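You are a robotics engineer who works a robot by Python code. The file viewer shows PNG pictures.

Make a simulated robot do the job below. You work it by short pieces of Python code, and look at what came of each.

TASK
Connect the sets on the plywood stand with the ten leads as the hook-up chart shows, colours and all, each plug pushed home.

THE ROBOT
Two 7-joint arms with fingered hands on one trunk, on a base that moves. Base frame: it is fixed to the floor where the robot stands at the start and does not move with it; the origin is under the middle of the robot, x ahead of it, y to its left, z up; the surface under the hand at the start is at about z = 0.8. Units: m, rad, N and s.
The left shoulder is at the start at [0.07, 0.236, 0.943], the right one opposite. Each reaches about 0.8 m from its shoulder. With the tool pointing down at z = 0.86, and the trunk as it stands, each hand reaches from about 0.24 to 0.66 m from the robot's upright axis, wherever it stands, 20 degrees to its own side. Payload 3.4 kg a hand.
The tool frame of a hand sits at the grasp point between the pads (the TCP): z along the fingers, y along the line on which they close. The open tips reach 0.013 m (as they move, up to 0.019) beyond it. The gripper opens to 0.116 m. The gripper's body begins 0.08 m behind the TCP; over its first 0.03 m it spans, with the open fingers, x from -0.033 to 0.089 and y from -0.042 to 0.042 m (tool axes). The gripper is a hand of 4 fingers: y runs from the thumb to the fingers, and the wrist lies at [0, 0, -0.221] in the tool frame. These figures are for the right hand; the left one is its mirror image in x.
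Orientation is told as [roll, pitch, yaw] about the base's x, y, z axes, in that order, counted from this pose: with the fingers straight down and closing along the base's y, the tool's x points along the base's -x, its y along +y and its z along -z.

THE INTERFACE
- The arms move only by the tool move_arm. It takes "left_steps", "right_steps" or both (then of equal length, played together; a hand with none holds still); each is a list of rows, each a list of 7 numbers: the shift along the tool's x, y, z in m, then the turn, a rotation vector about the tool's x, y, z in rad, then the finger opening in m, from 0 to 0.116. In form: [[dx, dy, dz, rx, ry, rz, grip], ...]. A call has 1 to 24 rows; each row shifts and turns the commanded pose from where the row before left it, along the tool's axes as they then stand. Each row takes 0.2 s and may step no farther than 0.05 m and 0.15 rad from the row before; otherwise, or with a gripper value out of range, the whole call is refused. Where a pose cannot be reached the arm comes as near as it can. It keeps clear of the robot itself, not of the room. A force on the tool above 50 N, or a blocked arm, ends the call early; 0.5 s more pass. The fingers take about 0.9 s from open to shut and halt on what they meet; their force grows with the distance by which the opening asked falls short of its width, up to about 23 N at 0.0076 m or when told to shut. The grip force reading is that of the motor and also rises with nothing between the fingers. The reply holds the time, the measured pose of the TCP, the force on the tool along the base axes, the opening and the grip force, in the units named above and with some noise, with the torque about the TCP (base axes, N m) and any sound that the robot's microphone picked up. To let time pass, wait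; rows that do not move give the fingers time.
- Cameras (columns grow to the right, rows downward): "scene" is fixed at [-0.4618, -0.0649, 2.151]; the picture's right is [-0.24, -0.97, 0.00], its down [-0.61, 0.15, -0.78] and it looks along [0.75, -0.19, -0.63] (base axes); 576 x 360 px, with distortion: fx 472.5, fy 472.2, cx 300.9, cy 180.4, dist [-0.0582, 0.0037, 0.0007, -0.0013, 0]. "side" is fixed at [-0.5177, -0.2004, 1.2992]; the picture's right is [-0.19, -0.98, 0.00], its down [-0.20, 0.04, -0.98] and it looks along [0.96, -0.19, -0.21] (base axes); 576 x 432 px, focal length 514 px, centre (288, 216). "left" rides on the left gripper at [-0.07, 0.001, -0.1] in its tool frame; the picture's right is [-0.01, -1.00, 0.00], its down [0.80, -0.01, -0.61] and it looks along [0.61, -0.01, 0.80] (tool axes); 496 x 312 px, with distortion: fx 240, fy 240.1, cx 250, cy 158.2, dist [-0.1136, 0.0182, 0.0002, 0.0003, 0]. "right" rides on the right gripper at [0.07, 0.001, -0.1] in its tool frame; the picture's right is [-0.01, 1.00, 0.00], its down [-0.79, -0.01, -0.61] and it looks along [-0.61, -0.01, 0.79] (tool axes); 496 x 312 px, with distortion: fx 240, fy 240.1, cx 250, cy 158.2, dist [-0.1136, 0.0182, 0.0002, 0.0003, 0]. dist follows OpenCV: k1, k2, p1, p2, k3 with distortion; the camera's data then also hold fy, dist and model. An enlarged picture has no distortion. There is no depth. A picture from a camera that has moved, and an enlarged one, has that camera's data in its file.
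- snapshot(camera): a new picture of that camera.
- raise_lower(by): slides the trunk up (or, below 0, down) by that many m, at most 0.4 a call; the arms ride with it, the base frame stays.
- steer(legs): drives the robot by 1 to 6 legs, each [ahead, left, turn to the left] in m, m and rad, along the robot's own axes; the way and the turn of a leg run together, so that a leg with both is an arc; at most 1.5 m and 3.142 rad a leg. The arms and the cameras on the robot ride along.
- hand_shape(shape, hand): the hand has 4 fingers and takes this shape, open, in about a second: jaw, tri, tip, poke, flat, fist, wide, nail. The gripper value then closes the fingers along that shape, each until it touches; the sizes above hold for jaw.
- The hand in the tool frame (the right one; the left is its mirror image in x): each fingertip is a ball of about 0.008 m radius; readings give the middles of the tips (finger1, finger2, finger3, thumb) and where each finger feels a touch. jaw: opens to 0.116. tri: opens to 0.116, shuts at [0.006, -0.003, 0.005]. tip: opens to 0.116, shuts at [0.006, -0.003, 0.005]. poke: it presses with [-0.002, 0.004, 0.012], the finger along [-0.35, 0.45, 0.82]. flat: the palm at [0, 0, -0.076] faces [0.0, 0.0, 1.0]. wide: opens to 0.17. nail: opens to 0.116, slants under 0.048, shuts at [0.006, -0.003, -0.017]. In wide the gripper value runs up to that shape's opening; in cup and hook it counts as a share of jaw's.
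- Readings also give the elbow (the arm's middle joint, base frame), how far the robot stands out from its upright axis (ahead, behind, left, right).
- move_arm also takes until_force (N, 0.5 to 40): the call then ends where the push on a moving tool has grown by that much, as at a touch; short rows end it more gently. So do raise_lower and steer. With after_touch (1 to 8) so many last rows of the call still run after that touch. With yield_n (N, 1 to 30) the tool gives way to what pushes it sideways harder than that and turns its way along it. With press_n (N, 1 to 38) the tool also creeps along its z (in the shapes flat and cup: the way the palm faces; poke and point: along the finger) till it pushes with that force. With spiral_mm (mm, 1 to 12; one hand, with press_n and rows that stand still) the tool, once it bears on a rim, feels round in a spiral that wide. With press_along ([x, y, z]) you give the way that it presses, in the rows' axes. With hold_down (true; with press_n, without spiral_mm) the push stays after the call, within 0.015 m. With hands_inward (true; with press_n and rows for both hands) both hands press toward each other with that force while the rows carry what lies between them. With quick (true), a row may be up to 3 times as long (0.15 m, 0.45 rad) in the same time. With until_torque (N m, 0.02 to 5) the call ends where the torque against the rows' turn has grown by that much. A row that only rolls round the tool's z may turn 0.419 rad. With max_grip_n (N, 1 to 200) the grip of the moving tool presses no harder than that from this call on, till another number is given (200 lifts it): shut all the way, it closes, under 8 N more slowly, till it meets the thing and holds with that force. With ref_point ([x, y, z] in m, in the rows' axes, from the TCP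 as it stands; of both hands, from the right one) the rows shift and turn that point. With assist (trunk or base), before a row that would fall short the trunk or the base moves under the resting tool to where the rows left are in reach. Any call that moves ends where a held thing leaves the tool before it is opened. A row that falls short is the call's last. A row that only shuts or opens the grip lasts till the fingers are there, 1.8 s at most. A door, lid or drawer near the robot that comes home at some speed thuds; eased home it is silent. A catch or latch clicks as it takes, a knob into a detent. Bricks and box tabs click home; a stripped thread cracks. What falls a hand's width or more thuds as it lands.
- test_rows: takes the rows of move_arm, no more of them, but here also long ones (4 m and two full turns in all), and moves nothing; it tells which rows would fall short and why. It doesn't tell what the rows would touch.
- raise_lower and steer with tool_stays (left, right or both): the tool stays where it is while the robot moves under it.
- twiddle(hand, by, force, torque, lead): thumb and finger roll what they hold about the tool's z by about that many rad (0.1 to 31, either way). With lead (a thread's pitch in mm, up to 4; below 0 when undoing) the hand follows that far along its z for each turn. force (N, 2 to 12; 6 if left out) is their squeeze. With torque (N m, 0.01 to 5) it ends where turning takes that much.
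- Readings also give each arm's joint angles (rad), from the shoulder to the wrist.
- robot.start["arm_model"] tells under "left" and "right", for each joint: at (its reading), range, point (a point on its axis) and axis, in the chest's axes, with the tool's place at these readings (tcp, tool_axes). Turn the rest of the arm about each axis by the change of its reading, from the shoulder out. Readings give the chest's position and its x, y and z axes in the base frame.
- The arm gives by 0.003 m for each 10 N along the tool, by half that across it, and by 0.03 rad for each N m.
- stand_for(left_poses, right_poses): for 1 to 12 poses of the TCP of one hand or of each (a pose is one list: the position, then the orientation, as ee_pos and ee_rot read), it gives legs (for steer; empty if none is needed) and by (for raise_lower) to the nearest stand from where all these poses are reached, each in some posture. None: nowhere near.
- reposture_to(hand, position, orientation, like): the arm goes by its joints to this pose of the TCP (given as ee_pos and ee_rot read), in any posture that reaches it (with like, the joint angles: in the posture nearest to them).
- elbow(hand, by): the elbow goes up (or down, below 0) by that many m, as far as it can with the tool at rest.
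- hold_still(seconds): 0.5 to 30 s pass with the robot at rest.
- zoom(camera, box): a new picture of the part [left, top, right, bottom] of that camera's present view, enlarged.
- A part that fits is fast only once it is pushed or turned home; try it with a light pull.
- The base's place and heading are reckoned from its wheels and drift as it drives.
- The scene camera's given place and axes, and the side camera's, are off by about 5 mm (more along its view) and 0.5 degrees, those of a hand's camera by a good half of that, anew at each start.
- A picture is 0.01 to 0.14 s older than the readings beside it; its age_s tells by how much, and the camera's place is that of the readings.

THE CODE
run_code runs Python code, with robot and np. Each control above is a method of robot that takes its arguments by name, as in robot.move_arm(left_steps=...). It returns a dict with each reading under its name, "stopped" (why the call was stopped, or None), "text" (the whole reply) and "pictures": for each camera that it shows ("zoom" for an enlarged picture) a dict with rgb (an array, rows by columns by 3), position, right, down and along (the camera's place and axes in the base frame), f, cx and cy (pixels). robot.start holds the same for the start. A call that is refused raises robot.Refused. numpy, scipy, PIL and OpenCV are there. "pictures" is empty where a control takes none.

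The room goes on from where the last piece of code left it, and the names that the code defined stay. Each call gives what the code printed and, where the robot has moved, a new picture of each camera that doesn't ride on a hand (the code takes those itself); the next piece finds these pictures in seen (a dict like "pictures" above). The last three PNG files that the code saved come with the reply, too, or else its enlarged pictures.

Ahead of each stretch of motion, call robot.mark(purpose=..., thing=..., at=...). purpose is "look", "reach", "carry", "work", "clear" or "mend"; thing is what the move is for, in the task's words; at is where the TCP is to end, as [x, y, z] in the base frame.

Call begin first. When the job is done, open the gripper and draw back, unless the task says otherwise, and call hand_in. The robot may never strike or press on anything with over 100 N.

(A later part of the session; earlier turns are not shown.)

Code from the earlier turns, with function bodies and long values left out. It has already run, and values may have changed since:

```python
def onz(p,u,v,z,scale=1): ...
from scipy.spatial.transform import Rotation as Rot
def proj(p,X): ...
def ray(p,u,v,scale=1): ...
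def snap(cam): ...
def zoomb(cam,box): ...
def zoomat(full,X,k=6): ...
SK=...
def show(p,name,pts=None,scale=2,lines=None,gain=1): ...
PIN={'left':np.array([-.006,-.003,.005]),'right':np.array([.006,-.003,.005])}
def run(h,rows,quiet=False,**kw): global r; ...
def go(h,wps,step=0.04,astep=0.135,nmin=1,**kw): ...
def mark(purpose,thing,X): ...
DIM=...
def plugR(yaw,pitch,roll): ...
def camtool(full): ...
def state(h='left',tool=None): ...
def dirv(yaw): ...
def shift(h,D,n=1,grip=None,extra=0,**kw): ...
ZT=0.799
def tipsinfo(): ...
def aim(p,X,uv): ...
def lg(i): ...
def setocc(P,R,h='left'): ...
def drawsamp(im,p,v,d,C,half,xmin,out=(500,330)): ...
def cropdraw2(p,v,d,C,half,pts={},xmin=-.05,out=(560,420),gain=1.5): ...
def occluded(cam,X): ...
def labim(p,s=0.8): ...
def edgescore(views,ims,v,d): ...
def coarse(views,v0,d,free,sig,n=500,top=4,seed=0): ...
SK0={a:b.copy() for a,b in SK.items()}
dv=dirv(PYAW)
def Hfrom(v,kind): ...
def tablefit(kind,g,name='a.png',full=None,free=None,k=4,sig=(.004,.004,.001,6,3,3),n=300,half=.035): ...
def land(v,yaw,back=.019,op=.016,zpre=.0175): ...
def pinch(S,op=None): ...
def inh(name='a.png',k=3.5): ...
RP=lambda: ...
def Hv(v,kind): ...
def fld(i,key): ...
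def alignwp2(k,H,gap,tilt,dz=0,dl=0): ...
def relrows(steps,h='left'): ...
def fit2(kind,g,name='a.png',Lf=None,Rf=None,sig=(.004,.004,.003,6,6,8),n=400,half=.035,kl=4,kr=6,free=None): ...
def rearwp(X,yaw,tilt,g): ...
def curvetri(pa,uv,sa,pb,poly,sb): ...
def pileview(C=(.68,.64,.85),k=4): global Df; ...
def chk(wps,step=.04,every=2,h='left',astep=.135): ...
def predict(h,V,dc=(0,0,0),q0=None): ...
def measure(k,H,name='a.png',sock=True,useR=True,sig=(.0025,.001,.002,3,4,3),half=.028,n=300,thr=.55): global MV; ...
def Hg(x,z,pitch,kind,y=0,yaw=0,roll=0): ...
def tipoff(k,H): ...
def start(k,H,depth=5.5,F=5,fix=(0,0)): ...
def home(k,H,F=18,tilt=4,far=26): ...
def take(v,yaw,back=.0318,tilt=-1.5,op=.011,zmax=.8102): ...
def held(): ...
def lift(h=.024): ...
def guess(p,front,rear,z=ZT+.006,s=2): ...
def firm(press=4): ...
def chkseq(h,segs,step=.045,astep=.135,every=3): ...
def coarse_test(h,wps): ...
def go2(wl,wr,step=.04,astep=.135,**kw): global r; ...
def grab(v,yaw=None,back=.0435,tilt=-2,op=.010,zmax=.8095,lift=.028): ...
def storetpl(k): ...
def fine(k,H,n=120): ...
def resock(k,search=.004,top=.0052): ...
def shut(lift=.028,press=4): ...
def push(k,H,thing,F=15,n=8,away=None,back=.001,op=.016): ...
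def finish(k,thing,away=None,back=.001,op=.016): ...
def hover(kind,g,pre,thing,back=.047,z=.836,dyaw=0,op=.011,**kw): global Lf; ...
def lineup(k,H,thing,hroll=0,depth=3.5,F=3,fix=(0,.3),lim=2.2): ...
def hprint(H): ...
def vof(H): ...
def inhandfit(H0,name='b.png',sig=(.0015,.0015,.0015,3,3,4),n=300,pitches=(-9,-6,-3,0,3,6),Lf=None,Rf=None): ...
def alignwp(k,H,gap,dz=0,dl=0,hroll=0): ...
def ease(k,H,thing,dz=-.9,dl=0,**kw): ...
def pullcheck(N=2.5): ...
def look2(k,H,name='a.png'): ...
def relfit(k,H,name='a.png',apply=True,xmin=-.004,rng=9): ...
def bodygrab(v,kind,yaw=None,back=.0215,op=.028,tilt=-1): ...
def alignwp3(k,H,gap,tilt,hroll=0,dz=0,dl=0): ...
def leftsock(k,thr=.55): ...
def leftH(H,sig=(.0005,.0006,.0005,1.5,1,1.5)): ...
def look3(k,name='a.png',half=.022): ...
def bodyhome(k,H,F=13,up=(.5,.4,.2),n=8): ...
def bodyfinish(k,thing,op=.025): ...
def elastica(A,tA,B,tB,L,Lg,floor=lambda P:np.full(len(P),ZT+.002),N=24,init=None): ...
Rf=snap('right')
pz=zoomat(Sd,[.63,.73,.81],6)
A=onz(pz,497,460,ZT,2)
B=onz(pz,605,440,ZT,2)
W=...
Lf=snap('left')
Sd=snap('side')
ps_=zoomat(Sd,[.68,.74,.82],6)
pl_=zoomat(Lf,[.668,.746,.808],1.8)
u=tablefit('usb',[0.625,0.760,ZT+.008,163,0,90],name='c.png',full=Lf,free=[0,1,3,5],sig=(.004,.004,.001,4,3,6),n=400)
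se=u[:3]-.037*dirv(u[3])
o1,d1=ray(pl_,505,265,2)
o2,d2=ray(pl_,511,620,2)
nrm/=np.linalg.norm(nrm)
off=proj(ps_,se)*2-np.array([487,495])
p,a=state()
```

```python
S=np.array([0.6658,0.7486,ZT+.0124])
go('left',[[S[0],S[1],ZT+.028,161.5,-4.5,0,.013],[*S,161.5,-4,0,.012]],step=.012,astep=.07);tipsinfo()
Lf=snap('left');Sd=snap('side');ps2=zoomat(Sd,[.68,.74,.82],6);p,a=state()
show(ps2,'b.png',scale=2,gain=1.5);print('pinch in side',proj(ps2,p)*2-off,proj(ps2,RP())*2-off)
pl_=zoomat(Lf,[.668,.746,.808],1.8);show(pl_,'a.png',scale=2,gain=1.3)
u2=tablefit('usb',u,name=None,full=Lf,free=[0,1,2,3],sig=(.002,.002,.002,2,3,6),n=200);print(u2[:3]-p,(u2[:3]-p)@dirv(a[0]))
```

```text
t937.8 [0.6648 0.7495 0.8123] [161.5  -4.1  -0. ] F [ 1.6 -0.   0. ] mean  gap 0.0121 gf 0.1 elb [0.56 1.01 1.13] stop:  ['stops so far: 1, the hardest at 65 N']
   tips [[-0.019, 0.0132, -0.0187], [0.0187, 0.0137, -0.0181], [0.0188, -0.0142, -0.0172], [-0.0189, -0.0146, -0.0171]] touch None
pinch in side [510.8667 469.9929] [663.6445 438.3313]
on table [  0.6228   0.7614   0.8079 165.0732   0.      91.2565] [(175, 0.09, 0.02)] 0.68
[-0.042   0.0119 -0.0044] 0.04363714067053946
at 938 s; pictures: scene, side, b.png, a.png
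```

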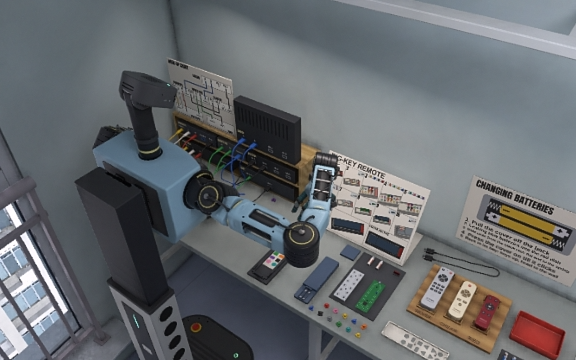

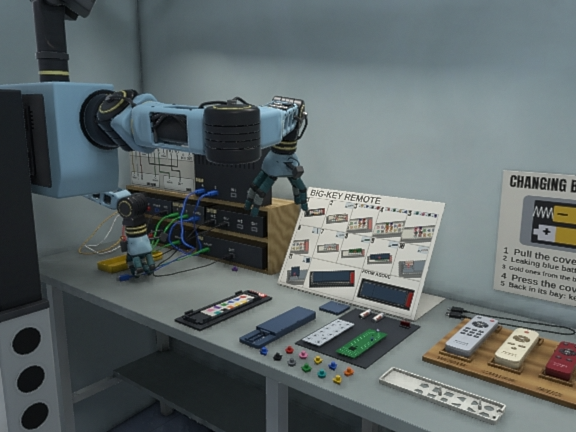

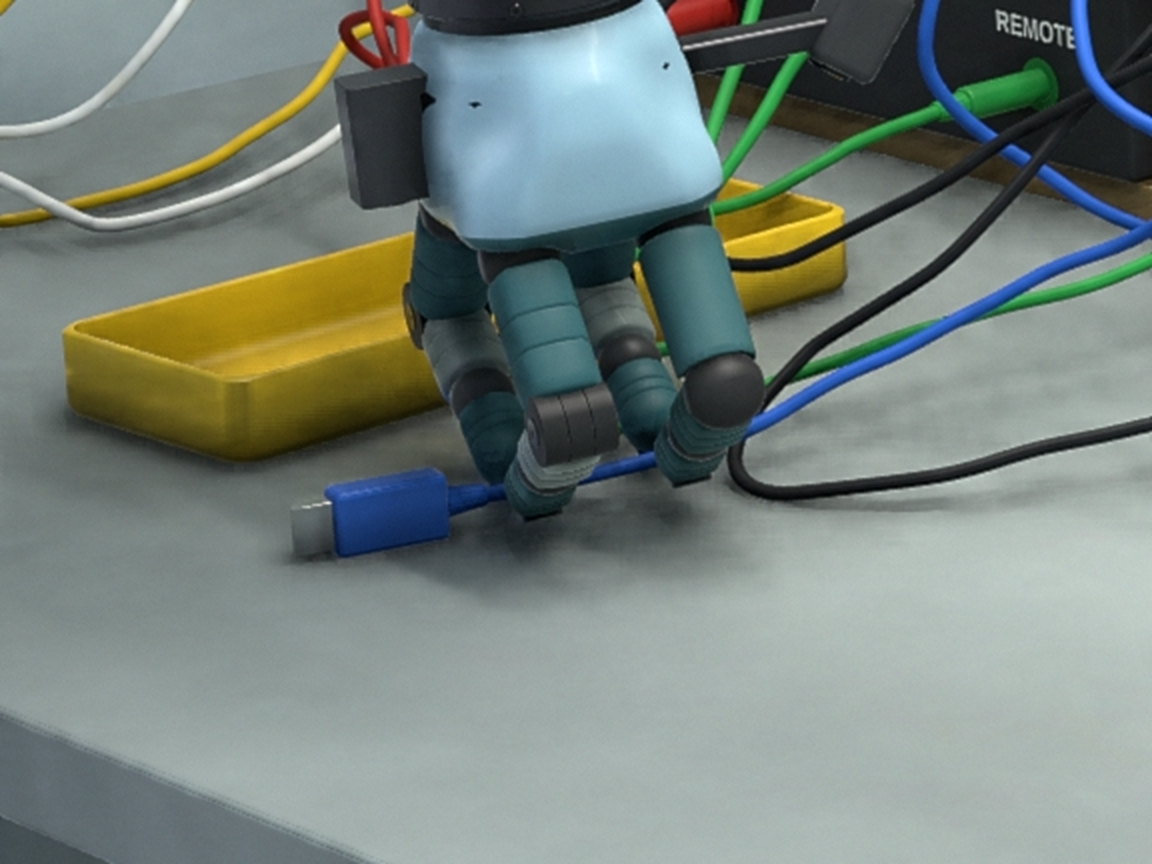

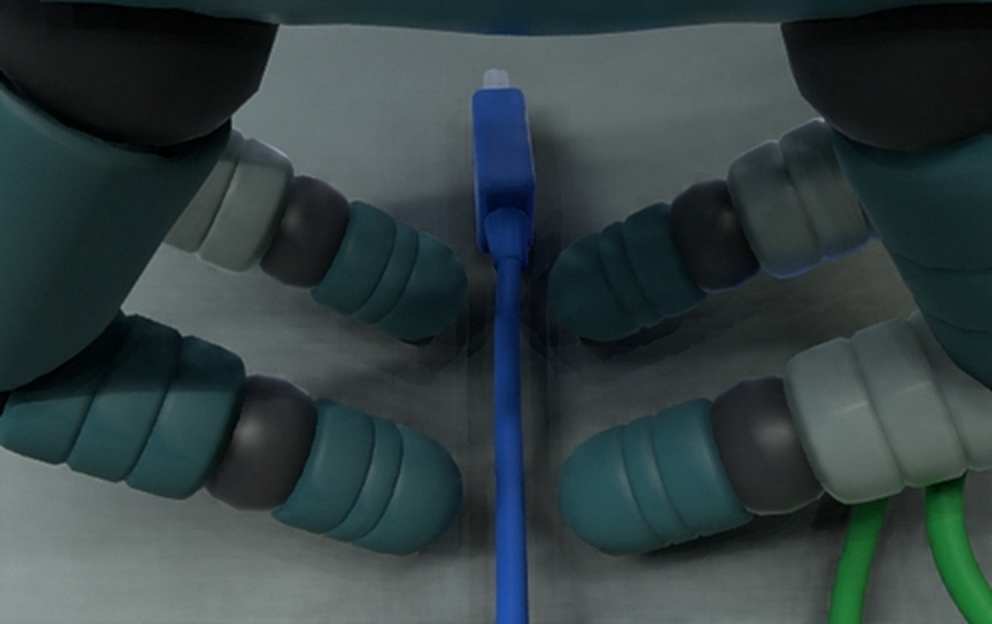

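```python
shift('left',[0,0,-.0018],n=1,quiet=True)
shift('left',[0,0,0],n=1,grip=0,max_grip_n=22,extra=2);tipsinfo()
mark('carry','last blue plug',SK['cP']-dv*.07)
shift('left',[0,0,.03],n=4);tipsinfo()
inh('a.png',1.8)
Sd=snap('side');ps2=zoomat(Sd,[.68,.74,.84],6);show(ps2,'b.png',scale=2,gain=1.5)
```

```text
t939.6 [0.6646 0.7508 0.8107] [161.5  -4.    0.1] F [0.6 0.2 1.1] mean [-0.2  0.   0.2] gap 0.0 gf 22.3 elb [0.56 1.01 1.13] stop:  ['stops so far: 1, the hardest at 65 N']
   tips [[-0.0195, 0.0072, -0.0176], [0.0188, 0.0058, -0.0168], [0.0193, -0.0051, -0.0163], [-0.0186, -0.0047, -0.0162]] touch None
t941.1 [0.6633 0.7496 0.8399] [161.6  -4.    0. ] F [0.1 0.2 0.6] mean  gap 0.0 gf 21.9 elb [0.56 1.02 1.14] stop:  ['stops so far: 1, the hardest at 65 N']
   tips [[-0.0195, 0.0072, -0.0176], [0.0188, 0.0058, -0.0168], [0.0193, -0.0051, -0.0163], [-0.0186, -0.0047, -0.0162]] touch None
at 941 s; pictures: scene, side, a.png, b.png
```

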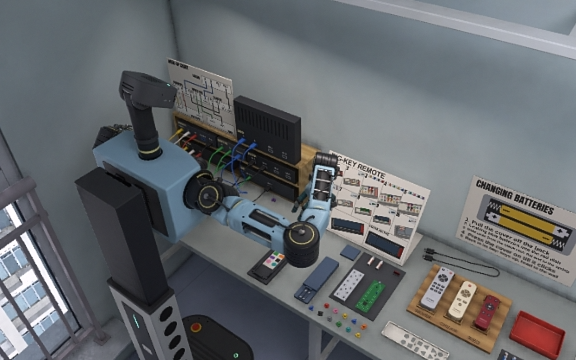

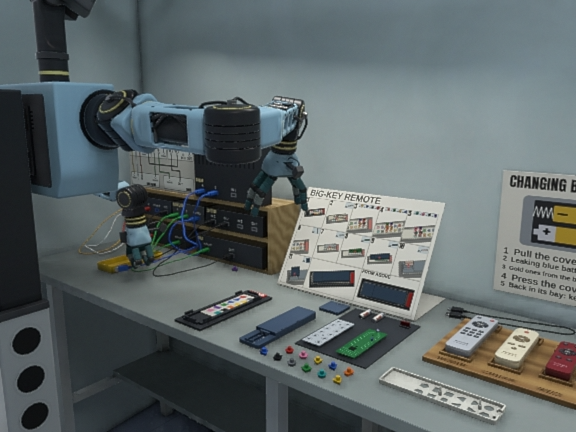

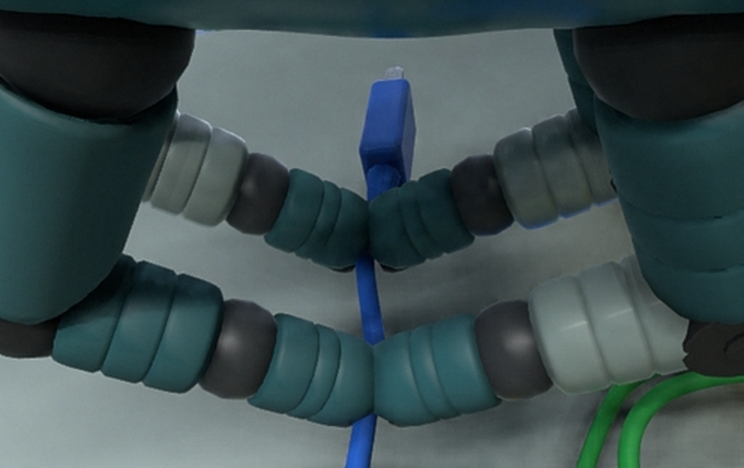

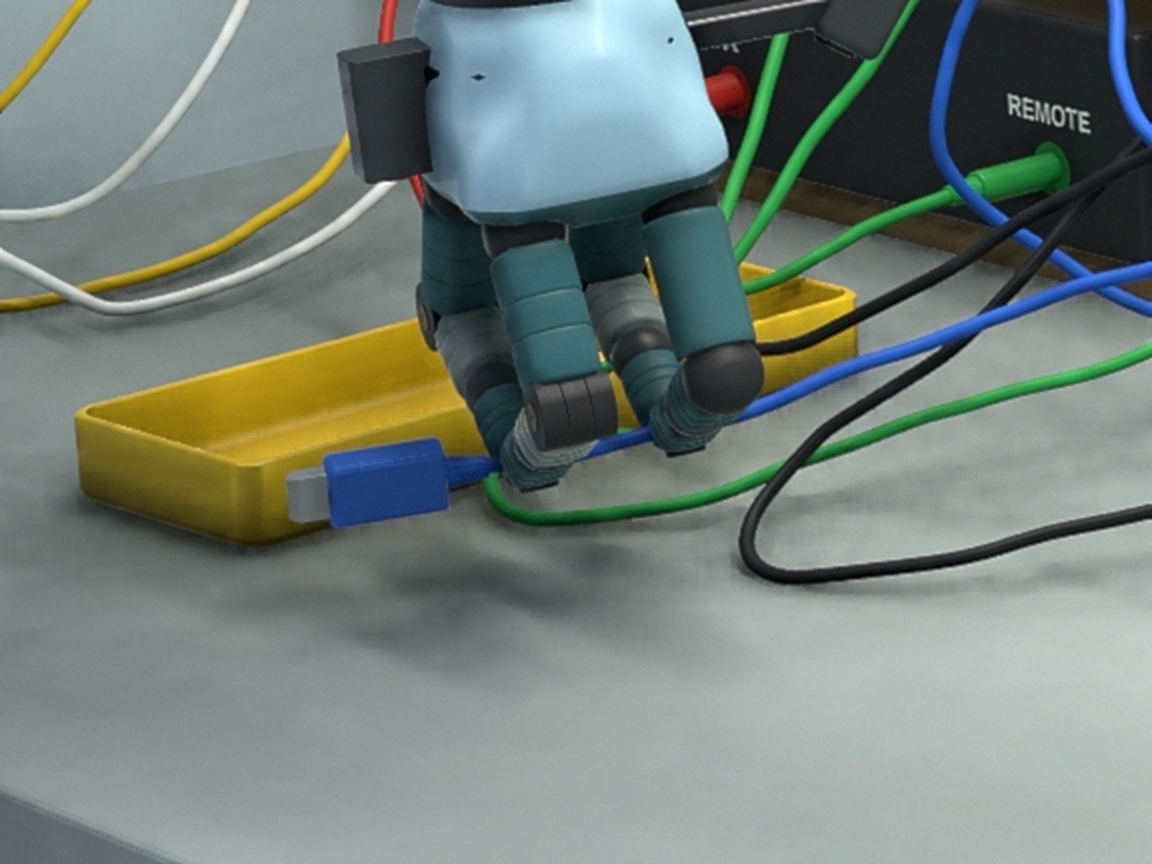

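```python
k='cP';H0=Hg(44,6.5,-2,'usb',y=6,yaw=-8,roll=0);SK[k]=SK0[k]+np.array([0,-.001,0])
w=alignwp(k,H0,.03);w[2]+=.002;w[4]=4;print(np.round(w,4))
W=[[0.66,0.80,0.91,130,-3,0,0],[0.675,0.89,0.975,75,0,0,0],[0.73,0.965,0.985,28,3,0,0],[0.795,0.985,0.965,12,4,0,0],w]
coarse_test('left',W);rows=chkseq('left',[W],step=.04,every=2)
```

```text
[0.8435 0.9853 0.9407 9.2951 4.     0.     0.    ]
every row is in reach
left fingertips at the last pose, as now bent (base frame): [[1.264, 0.016, 0.94], [1.294, -0.008, 0.943], [1.301, 0.001, 0.942], [1.272, 0.025, 0.94]]
22
[[  0.66   0.76   0.85 157.74  -3.9    0.56   1.02   1.14   0.     0.85   0.87  -1.56   2.07   0.84  -1.29   2.46]
 [  0.66   0.78   0.89 142.36  -3.45   0.55   1.05   1.17   0.     0.94   0.99  -1.56   2.19   0.95  -1.31   2.16]
 [  0.66   0.8    0.91 126.98  -2.88   0.54   1.06   1.19   0.     1.01   1.1   -1.56   2.26   1.05  -1.32   1.85]
 [  0.66   0.83   0.94 111.61  -2.14   0.52   1.08   1.21   0.     1.08   1.19  -1.55   2.31   1.14  -1.34   1.52]
 [  0.67   0.86   0.96  96.25  -1.27   0.5    1.09   1.23   0.     1.13   1.29  -1.54   2.34   1.22  -1.36   1.17]
 [  0.67   0.88   0.97  80.89  -0.35   0.48   1.09   1.24   0.     1.17   1.37  -1.52   2.35   1.27  -1.38   0.82]
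 [  0.68   0.91   0.98  65.53   0.58   0.47   1.1    1.25   0.     1.19   1.44  -1.52   2.33   1.3   -1.37   0.47]
 [  0.69   0.93   0.98  50.18   1.56   0.45   1.1    1.26   0.     1.2    1.5   -1.51   2.29   1.32  -1.36   0.1 ]
 [  0.72   0.96   0.98  34.82   2.56   0.45   1.1    1.26   0.     1.21   1.52  -1.5    2.2    1.34  -1.34  -0.27]
 [  0.76   0.98   0.98  19.47   3.58   0.46   1.1    1.26   0.     1.22   1.46  -1.5    2.03   1.36  -1.3   -0.65]
 [  0.83   0.99   0.95   9.72   4.     0.52   1.08   1.23   0.     1.21   1.23  -1.51   1.69   1.38  -1.26  -0.94]]
at 941 s; pictures: scene, side
```

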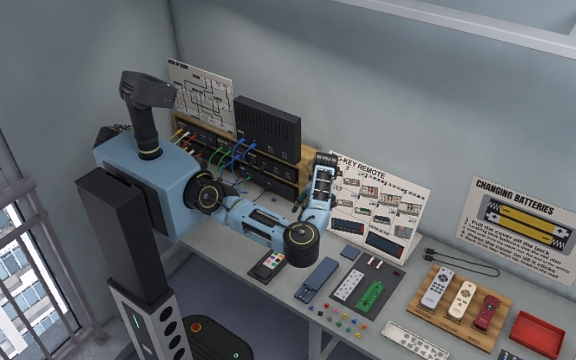

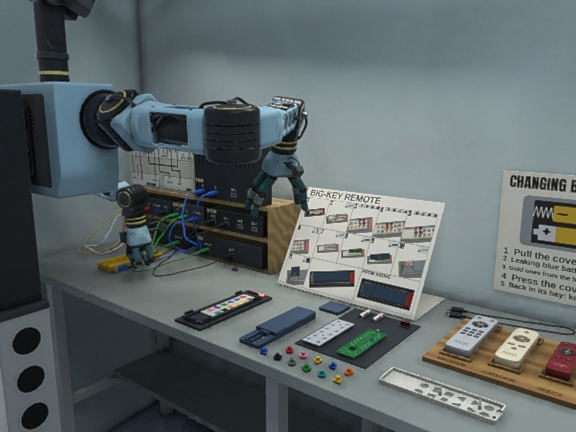

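```python
go('left',W,step=.04);tipsinfo()
Lf=snap('left');show(Lf,'a.png',scale=2,gain=1.3)
Sd=snap('side');ps2=zoomat(Sd,[.83,.88,.92],4);show(ps2,'b.png',scale=2,gain=1.4)
Lf,Rf=look3(k,'c.png',half=.05)
```

```text
t946.3 [0.8475 0.9808 0.9399] [9.3 3.7 0.2] F [ 0.4 -0.  -0.4] mean  gap 0.0 gf 22.7 elb [0.54 1.08 1.23] stop:  ['stops so far: 1, the hardest at 65 N']
   tips [[-0.0184, 0.0054, -0.0172], [0.0188, 0.0058, -0.0168], [0.0188, -0.0046, -0.0175], [-0.0186, -0.0047, -0.0162]] touch None
at 946 s; pictures: scene, side, a.png, b.png, c.png
```

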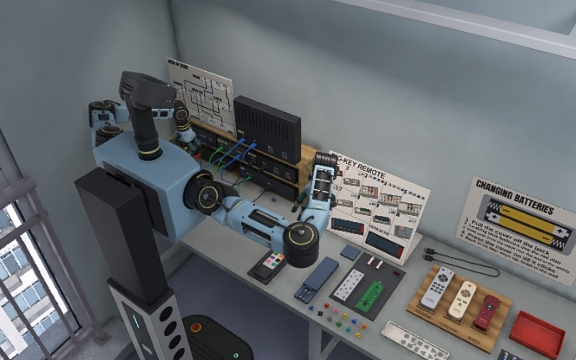

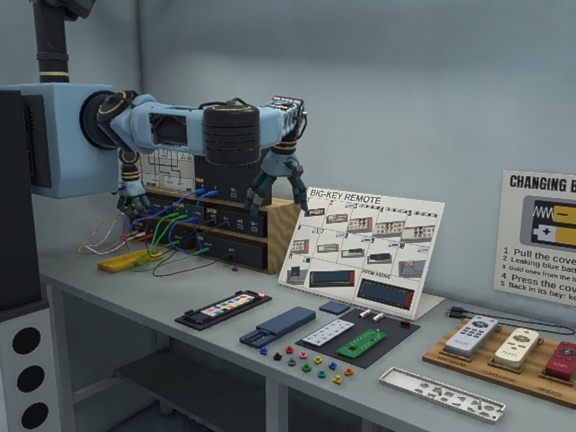

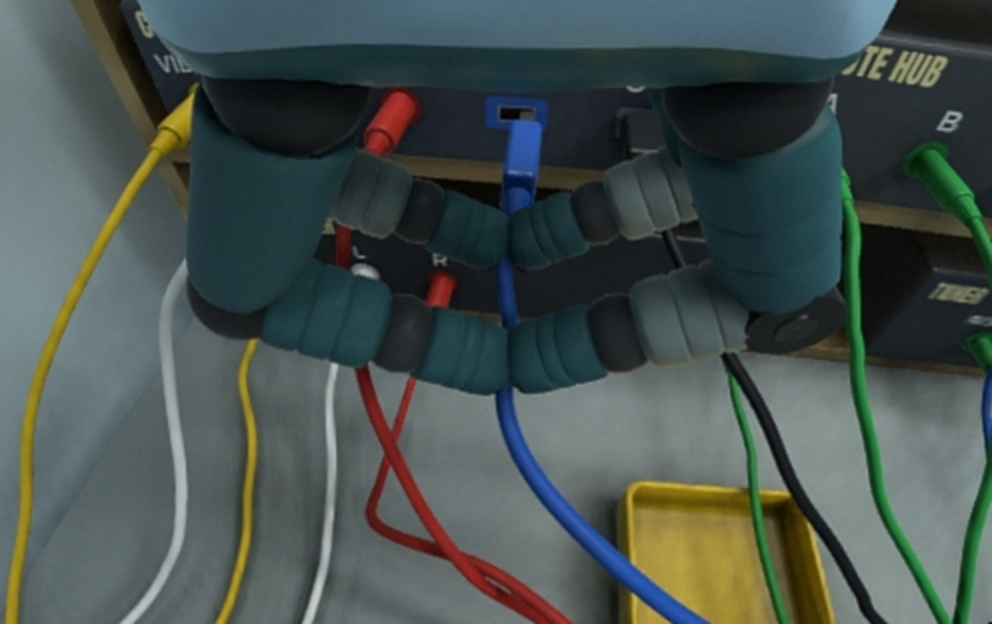

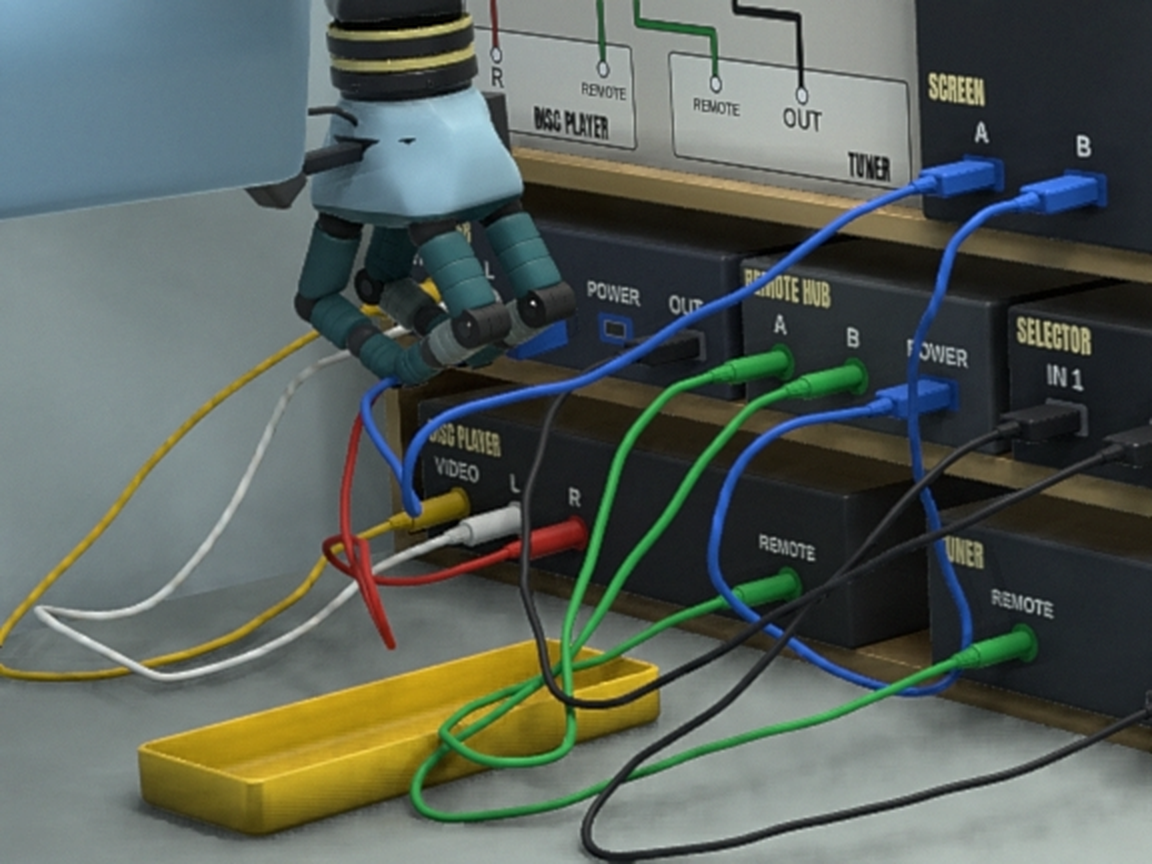

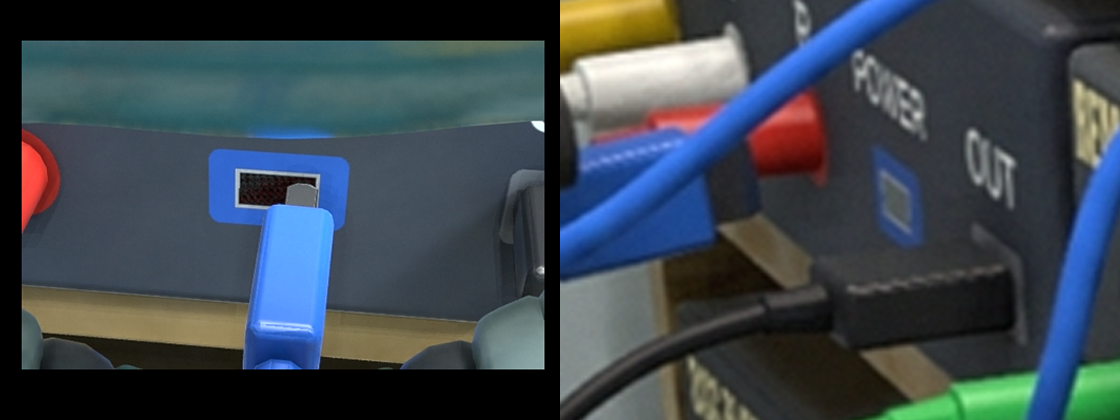

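```python
Rf=snap('right');pr2=zoomat(Rf,[.80,.87,.94],3);show(pr2,'a.png',scale=2.2,gain=1.3)
Sc=snap('scene');pc2=zoomat(Sc,[.80,.87,.94],6);show(pc2,'b.png',scale=2,gain=1.5)
Sd=snap('side');ps2=zoomat(Sd,[.80,.87,.94],5);show(ps2,'c.png',scale=2,gain=1.4)
```

```text
at 946 s; pictures: a.png, b.png, c.png
```

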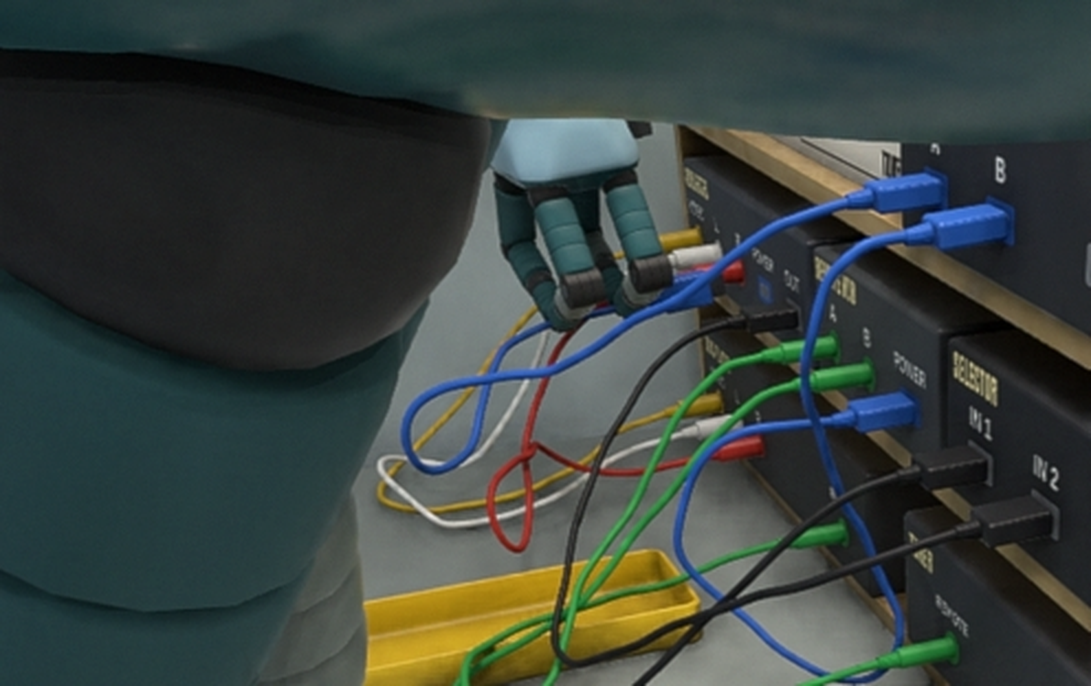

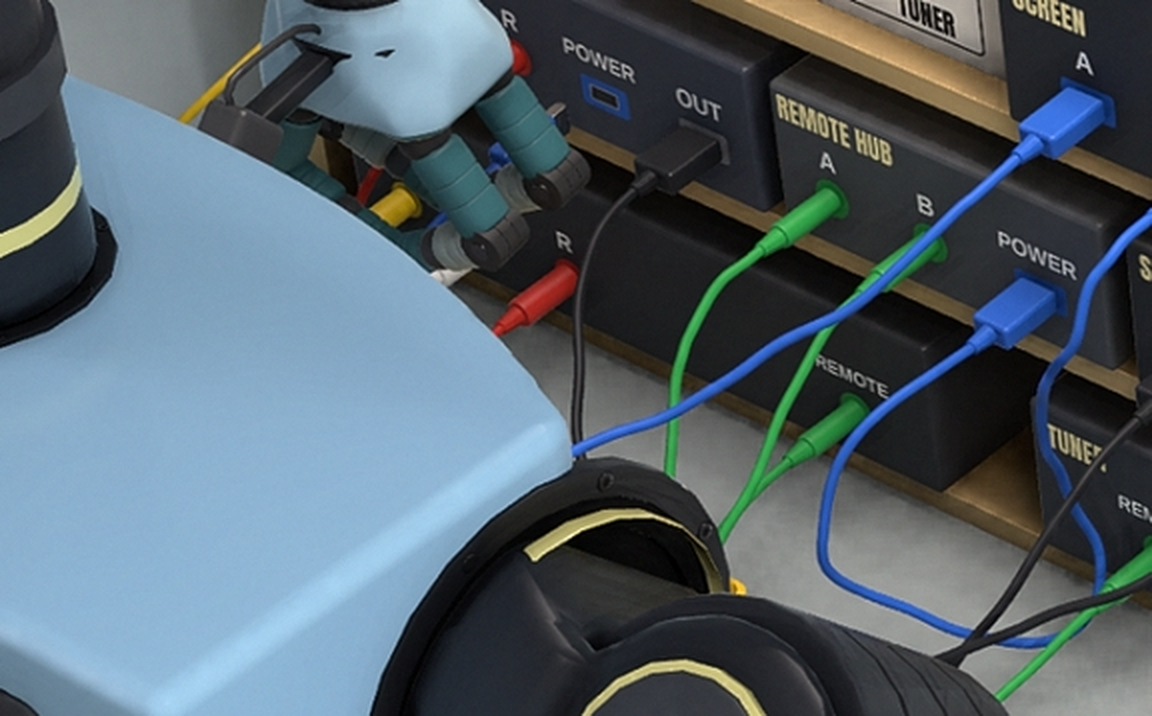

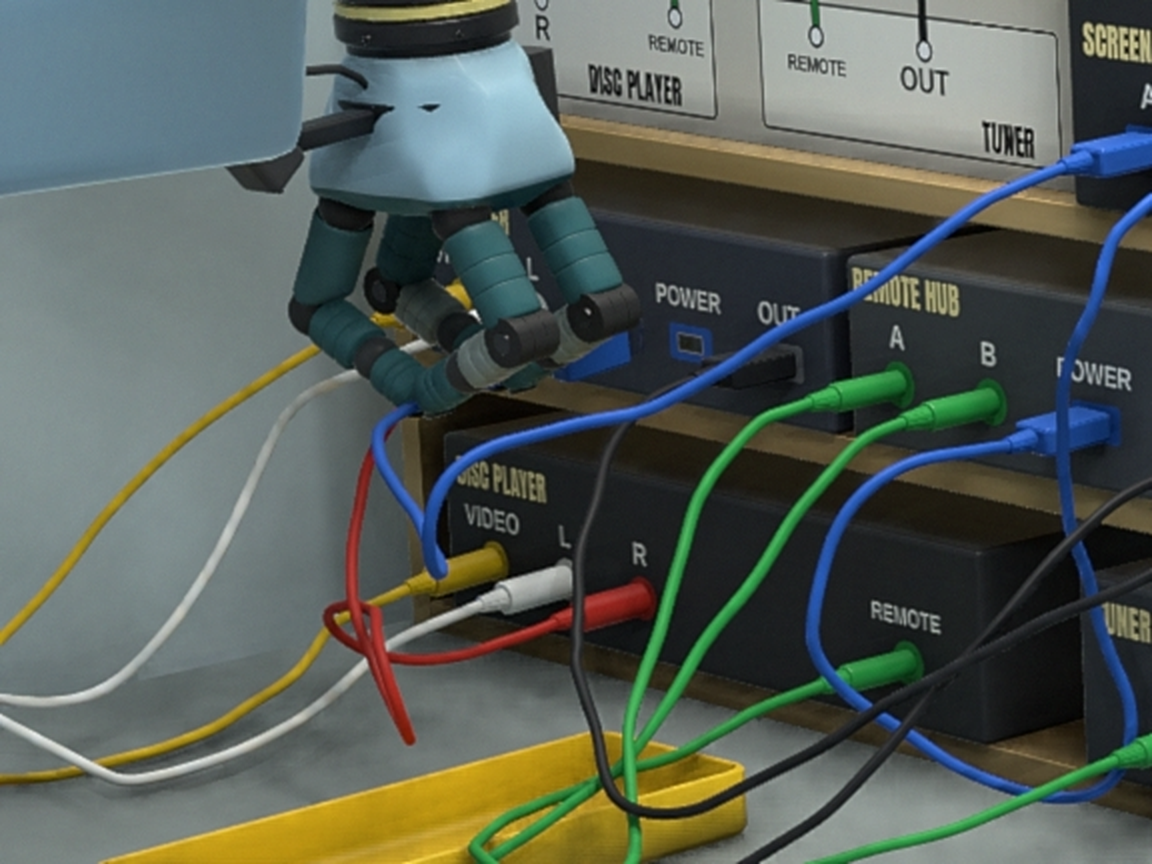

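```python
mark('mend','last blue plug',state()[0])
run('left',[[0,0,0,0,0,0,0]]*4,max_grip_n=6);tipsinfo()
Lf=snap('left');show(Lf,'a.png',scale=2,gain=1.3)
Rf=snap('right');pr2=zoomat(Rf,[.80,.87,.94],3);show(pr2,'b.png',scale=2.2,gain=1.3)
```

```text
t947.6 [0.8475 0.9807 0.9399] [9.3 3.7 0.2] F [-0.1 -0.4 -0.6] mean [ 0.1 -0.1 -0.3] gap 0.0 gf 6.5 elb [0.54 1.08 1.23] stop:  ['stops so far: 1, the hardest at 65 N']
   tips [[-0.0192, 0.0077, -0.0167], [0.0194, 0.0074, -0.0161], [0.0189, -0.0067, -0.0163], [-0.0189, -0.0049, -0.016]] touch None
at 948 s; pictures: scene, side, a.png, b.png
```

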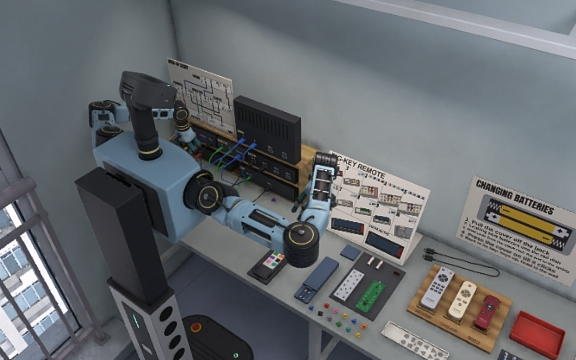

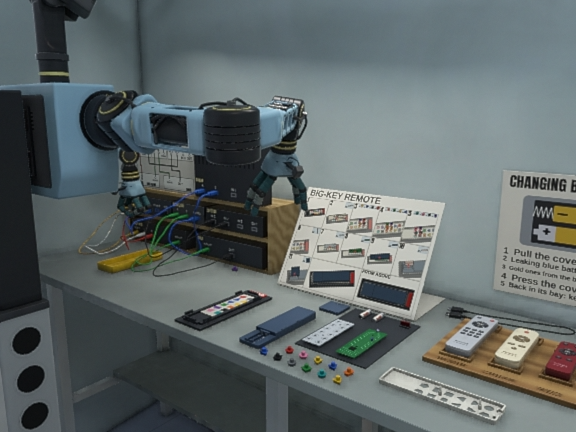

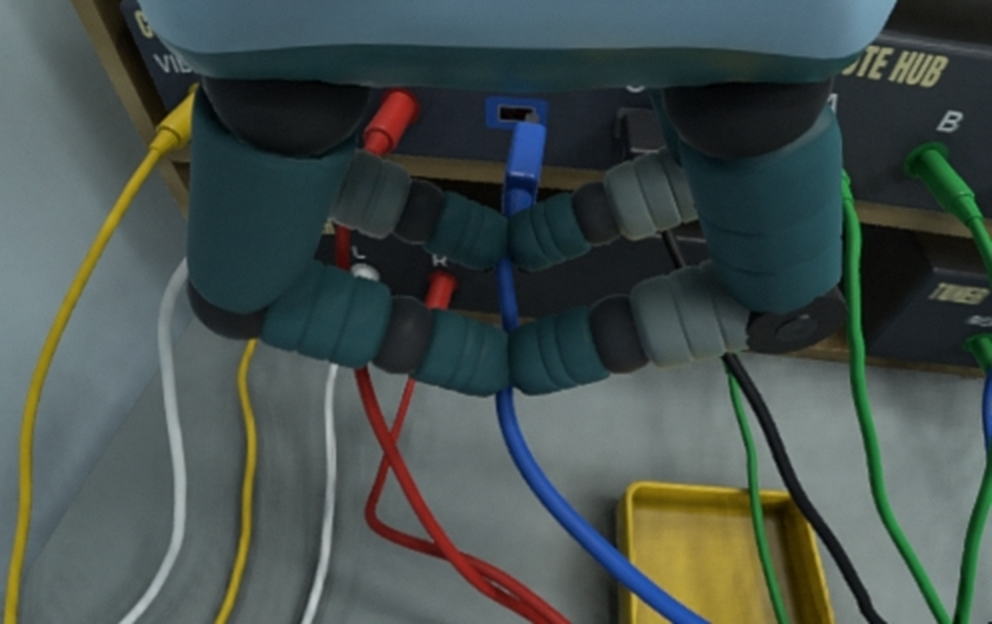

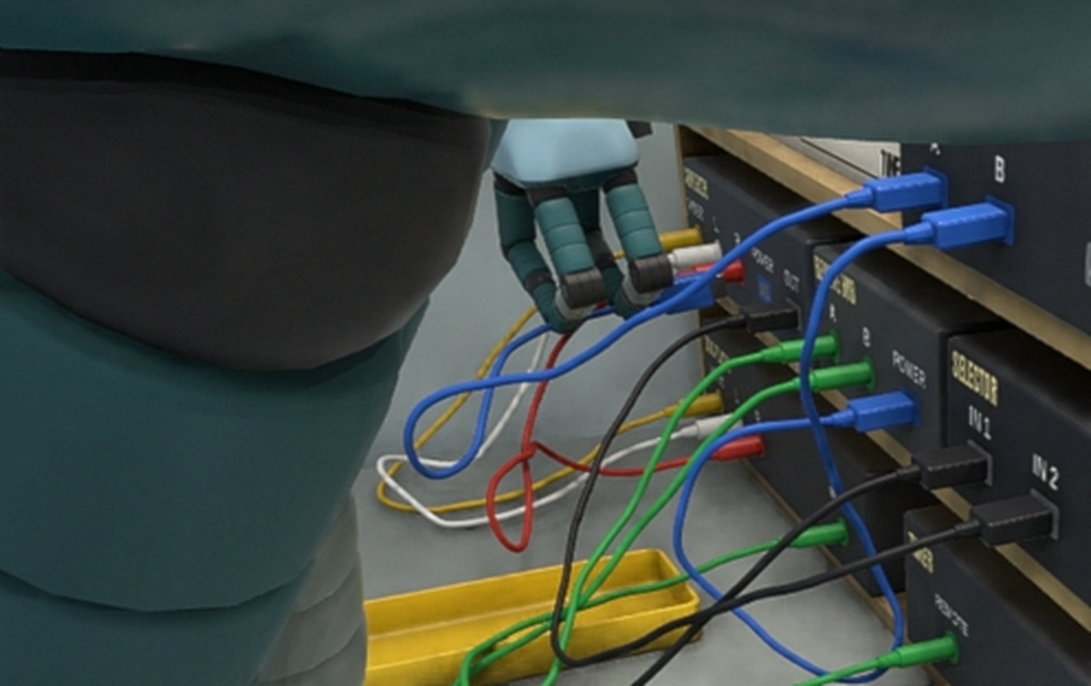

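```python
def rollfit(H,rolls=range(0,180,10),name='a.png'):
    Lf=snap('left');P,R=camtool(Lf);setocc(P,R);d=DIM[H['kind']];e=Rot.from_matrix(R@H['R']).as_euler('ZYX',degrees=True);v0=np.r_[P+R@H['front'],e[0],-e[1],e[2]]
    C=v0[:3]-.010*dirv(v0[3]);pl=zoomat(Lf,C,3.6);im=labim(pl,2.);p=P+R@PIN['left'];L0=np.linalg.norm(v0[:3]-p);root=v0[:3]-plugR(*v0[3:6])[:,0]*L0;best=[]
    for ro in rolls:
        for dy in range(-8,9,2):
            for dp in range(-8,9,2):
                v=v0.copy();v[3]+=dy;v[4]+=dp;v[5]=ro;v[:3]=root+plugR(*v[3:6])[:,0]*L0;best.append((edgescore([(pl,-.05,.15)],[im],v,d),v))
    g=max(best,key=lambda x:x[0])[1];v,rms,sc=coarse([(pl,-.05,.15)],g,d,[0,1,2,3,4,5],(.001,.001,.001,2,2,5),n=150)
    H2=dict(front=R.T@(v[:3]-P),R=R.T@plugR(*v[3:6]),kind=H['kind']);hprint(H2);print('world',np.round(v[3:],1),rms,sc)
    if name: cropdraw2(pl,v,d,C,.028).save(name)
    return H2
Ha=rollfit(H0,rolls=range(70,121,10))
r=robot.hold_still(seconds=3)
Hb=rollfit(Ha,rolls=range(70,121,10),name='b.png')
```

```text
in hand [42.6  6.9  0.9] [-7.7  4.6 98.7]
world [ 1.5  8.2 99.4] [(138, 0.08, -0.01)] 0.83
in hand [42.4  6.8  0.9] [-7.6  4.1 98.6]
world [ 1.7  7.8 99.3] [(139, 0.09, -0.0)] 0.87
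at 951 s; pictures: scene, side, a.png, b.png
```

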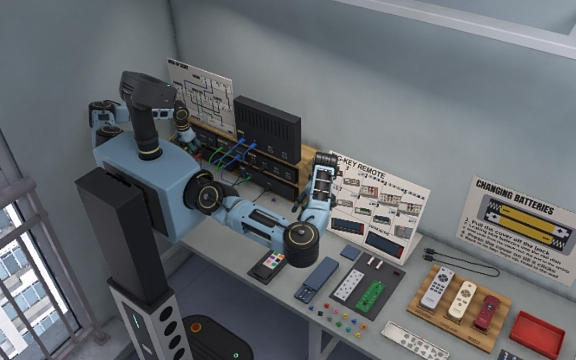

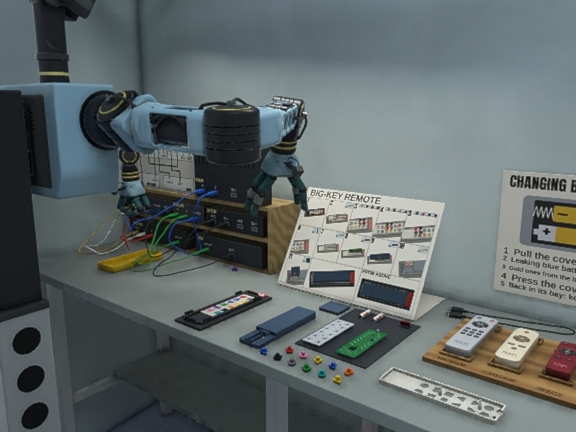

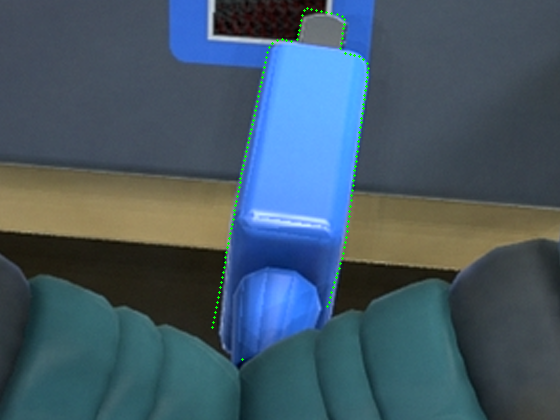

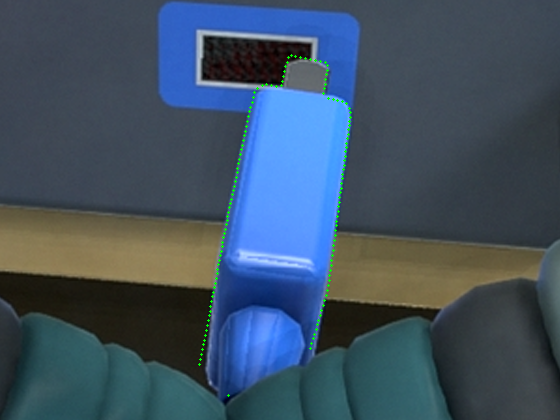

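```python
Lf=snap('left');P,R=camtool(Lf)
pzL=zoomb('left',[248,60,496,216]) if False else None
def toolpt(pic,u,v,s,x=-.019):
    o,d=ray(pic,u,v,s);o=R.T@(o-P);d=R.T@d;t=(x-o[0])/d[0];return o+d*t,t
Xr=P+R@np.array([-.019,-.032,-.027]);pa=zoomat(Lf,Xr,2.6)
pts={}
for y in np.arange(0,.075,.01):
    for z in(-.017,-.027,-.037,-.047):
        pts['%d,%d'%(round(y*1000),round((-z-.017)*1000))]=P+R@np.array([-.019,-y,z])
show(pa,'a.png',pts=pts,scale=2.2,gain=1.6)
Xr=P+R@np.array([-.019,.032,-.027]);pb=zoomat(Lf,Xr,2.6)
pts={}
for y in np.arange(0,.075,.01):
    for z in(-.017,-.027,-.037,-.047):
        pts['%d,%d'%(round(y*1000),round((-z-.017)*1000))]=P+R@np.array([-.019,y,z])
show(pb,'b.png',pts=pts,scale=2.2,gain=1.6)
print(r['left_fingertips'])
```

```text
[[-0.0192, 0.0077, -0.0167], [0.0194, 0.0074, -0.0161], [0.0189, -0.0067, -0.0163], [-0.0189, -0.0049, -0.016]]
at 951 s; pictures: a.png, b.png
```

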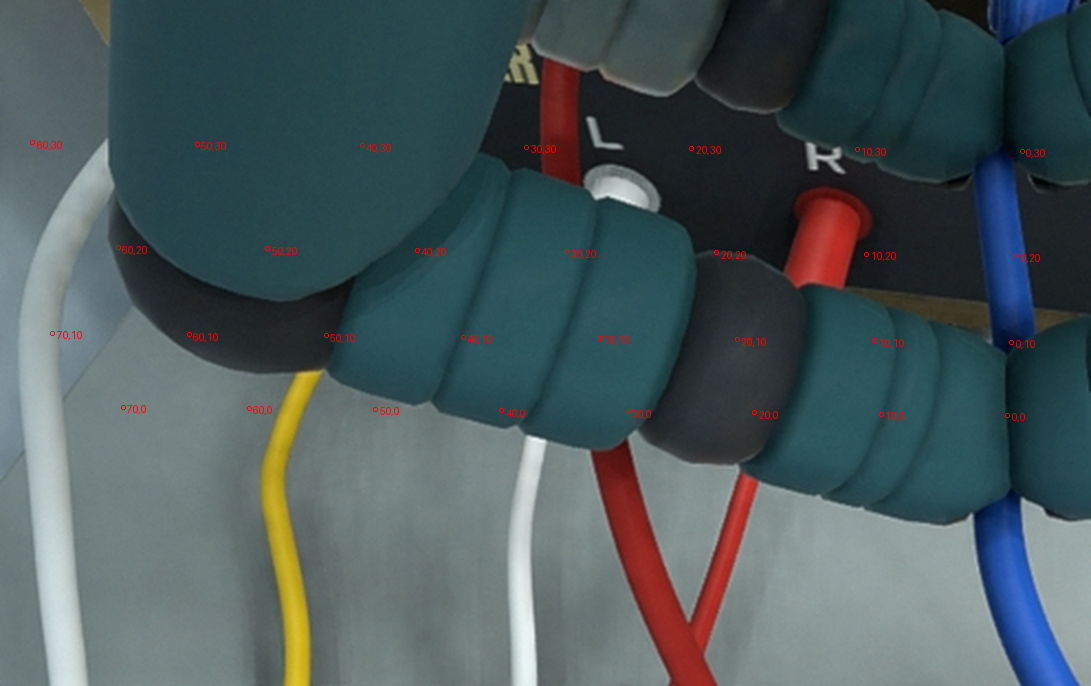

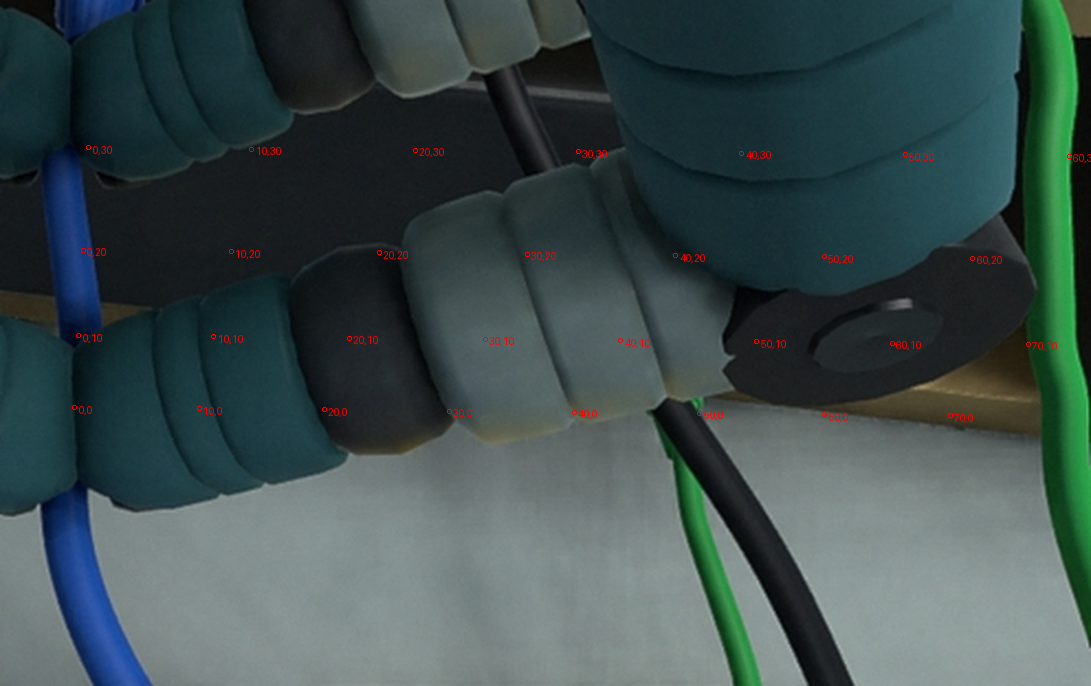

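```python
mark('mend','last blue plug',[0.655,0.72,0.82])
W=[[0.80,0.98,0.965,13,3,0,0],[0.73,0.945,0.98,38,1,3,0],[0.675,0.85,0.965,88,-1,12,0],[0.655,0.755,0.895,130,-2,24,0],[0.655,0.725,0.845,140,-2,28,0]]
coarse_test('left',W);rows=chkseq('left',[W],step=.04,every=3)
```

```text
every row is in reach
left fingertips at the last pose, as now bent (base frame): [[0.986, -0.062, 0.845], [0.985, -0.024, 0.843], [0.973, -0.024, 0.849], [0.975, -0.062, 0.85]]
20
[[  0.83   0.98   0.95  10.12   3.49   0.52   1.08   1.23   0.     1.24   1.21  -1.53   1.67   1.39  -1.27  -0.93]
 [  0.75   0.96   0.98  28.38   1.61   0.48   1.1    1.25   0.     1.25   1.41  -1.52   2.05   1.36  -1.38  -0.43]
 [  0.71   0.92   0.98  50.59   0.36   0.49   1.09   1.24   0.     1.24   1.36  -1.52   2.17   1.36  -1.47   0.13]
 [  0.69   0.88   0.97  72.68  -0.51   0.52   1.08   1.23   0.     1.22   1.24  -1.53   2.19   1.41  -1.52   0.64]
 [  0.67   0.84   0.96  94.58  -1.2    0.54   1.07   1.22   0.     1.18   1.11  -1.53   2.14   1.48  -1.5    1.08]
 [  0.66   0.79   0.93 116.15  -1.83   0.56   1.05   1.19   0.     1.09   1.02  -1.53   2.05   1.52  -1.37   1.44]
 [  0.66   0.73   0.86 137.04  -2.     0.56   1.03   1.16   0.     0.94   0.88  -1.56   1.87   1.51  -1.11   1.69]]
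at 951 s; pictures: scene, side
```

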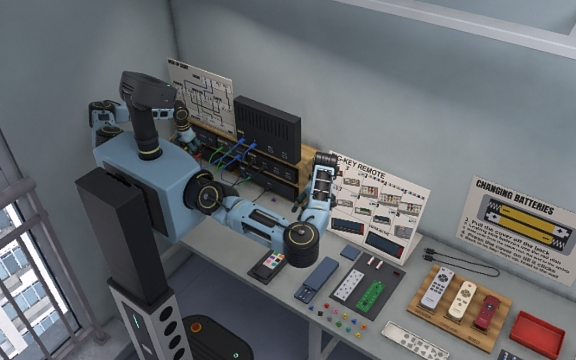

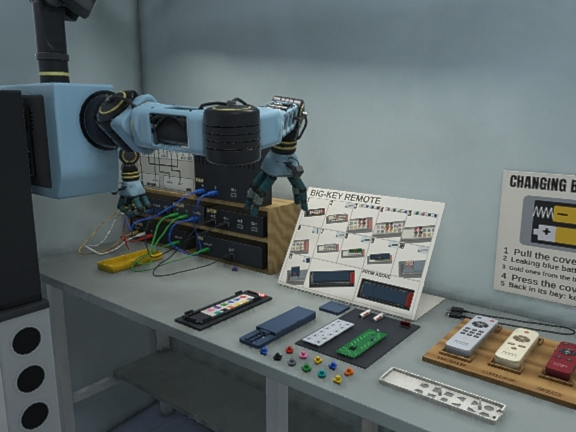

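```python
go('left',W,step=.04,max_grip_n=22);tipsinfo()
Hc=rollfit(Hb,name='a.png')
Sd=snap('side');ps2=zoomat(Sd,[.72,.72,.88],4);show(ps2,'b.png',scale=2,gain=1.4)
Lf=snap('left');show(Lf,'c.png',scale=2,gain=1.3)
```

```text
t955.1 [0.6539 0.728  0.8436] [139.6  -2.5  27.8] F [ 0.1 -0.7  0. ] mean  gap 0.0 gf 22.0 elb [0.56 1.02 1.15] stop:  ['stops so far: 1, the hardest at 65 N']
   tips [[-0.0185, 0.0066, -0.0171], [0.0188, 0.0065, -0.0175], [0.0194, -0.0056, -0.0166], [-0.0188, -0.005, -0.0166]] touch None
in hand [45.1  9.1  6.6] [-10.6  -0.8  81.2]
world [131.7  -7.9 108.3] [(123, 0.04, -0.01)] 0.66
at 955 s; pictures: scene, side, a.png, b.png, c.png
```

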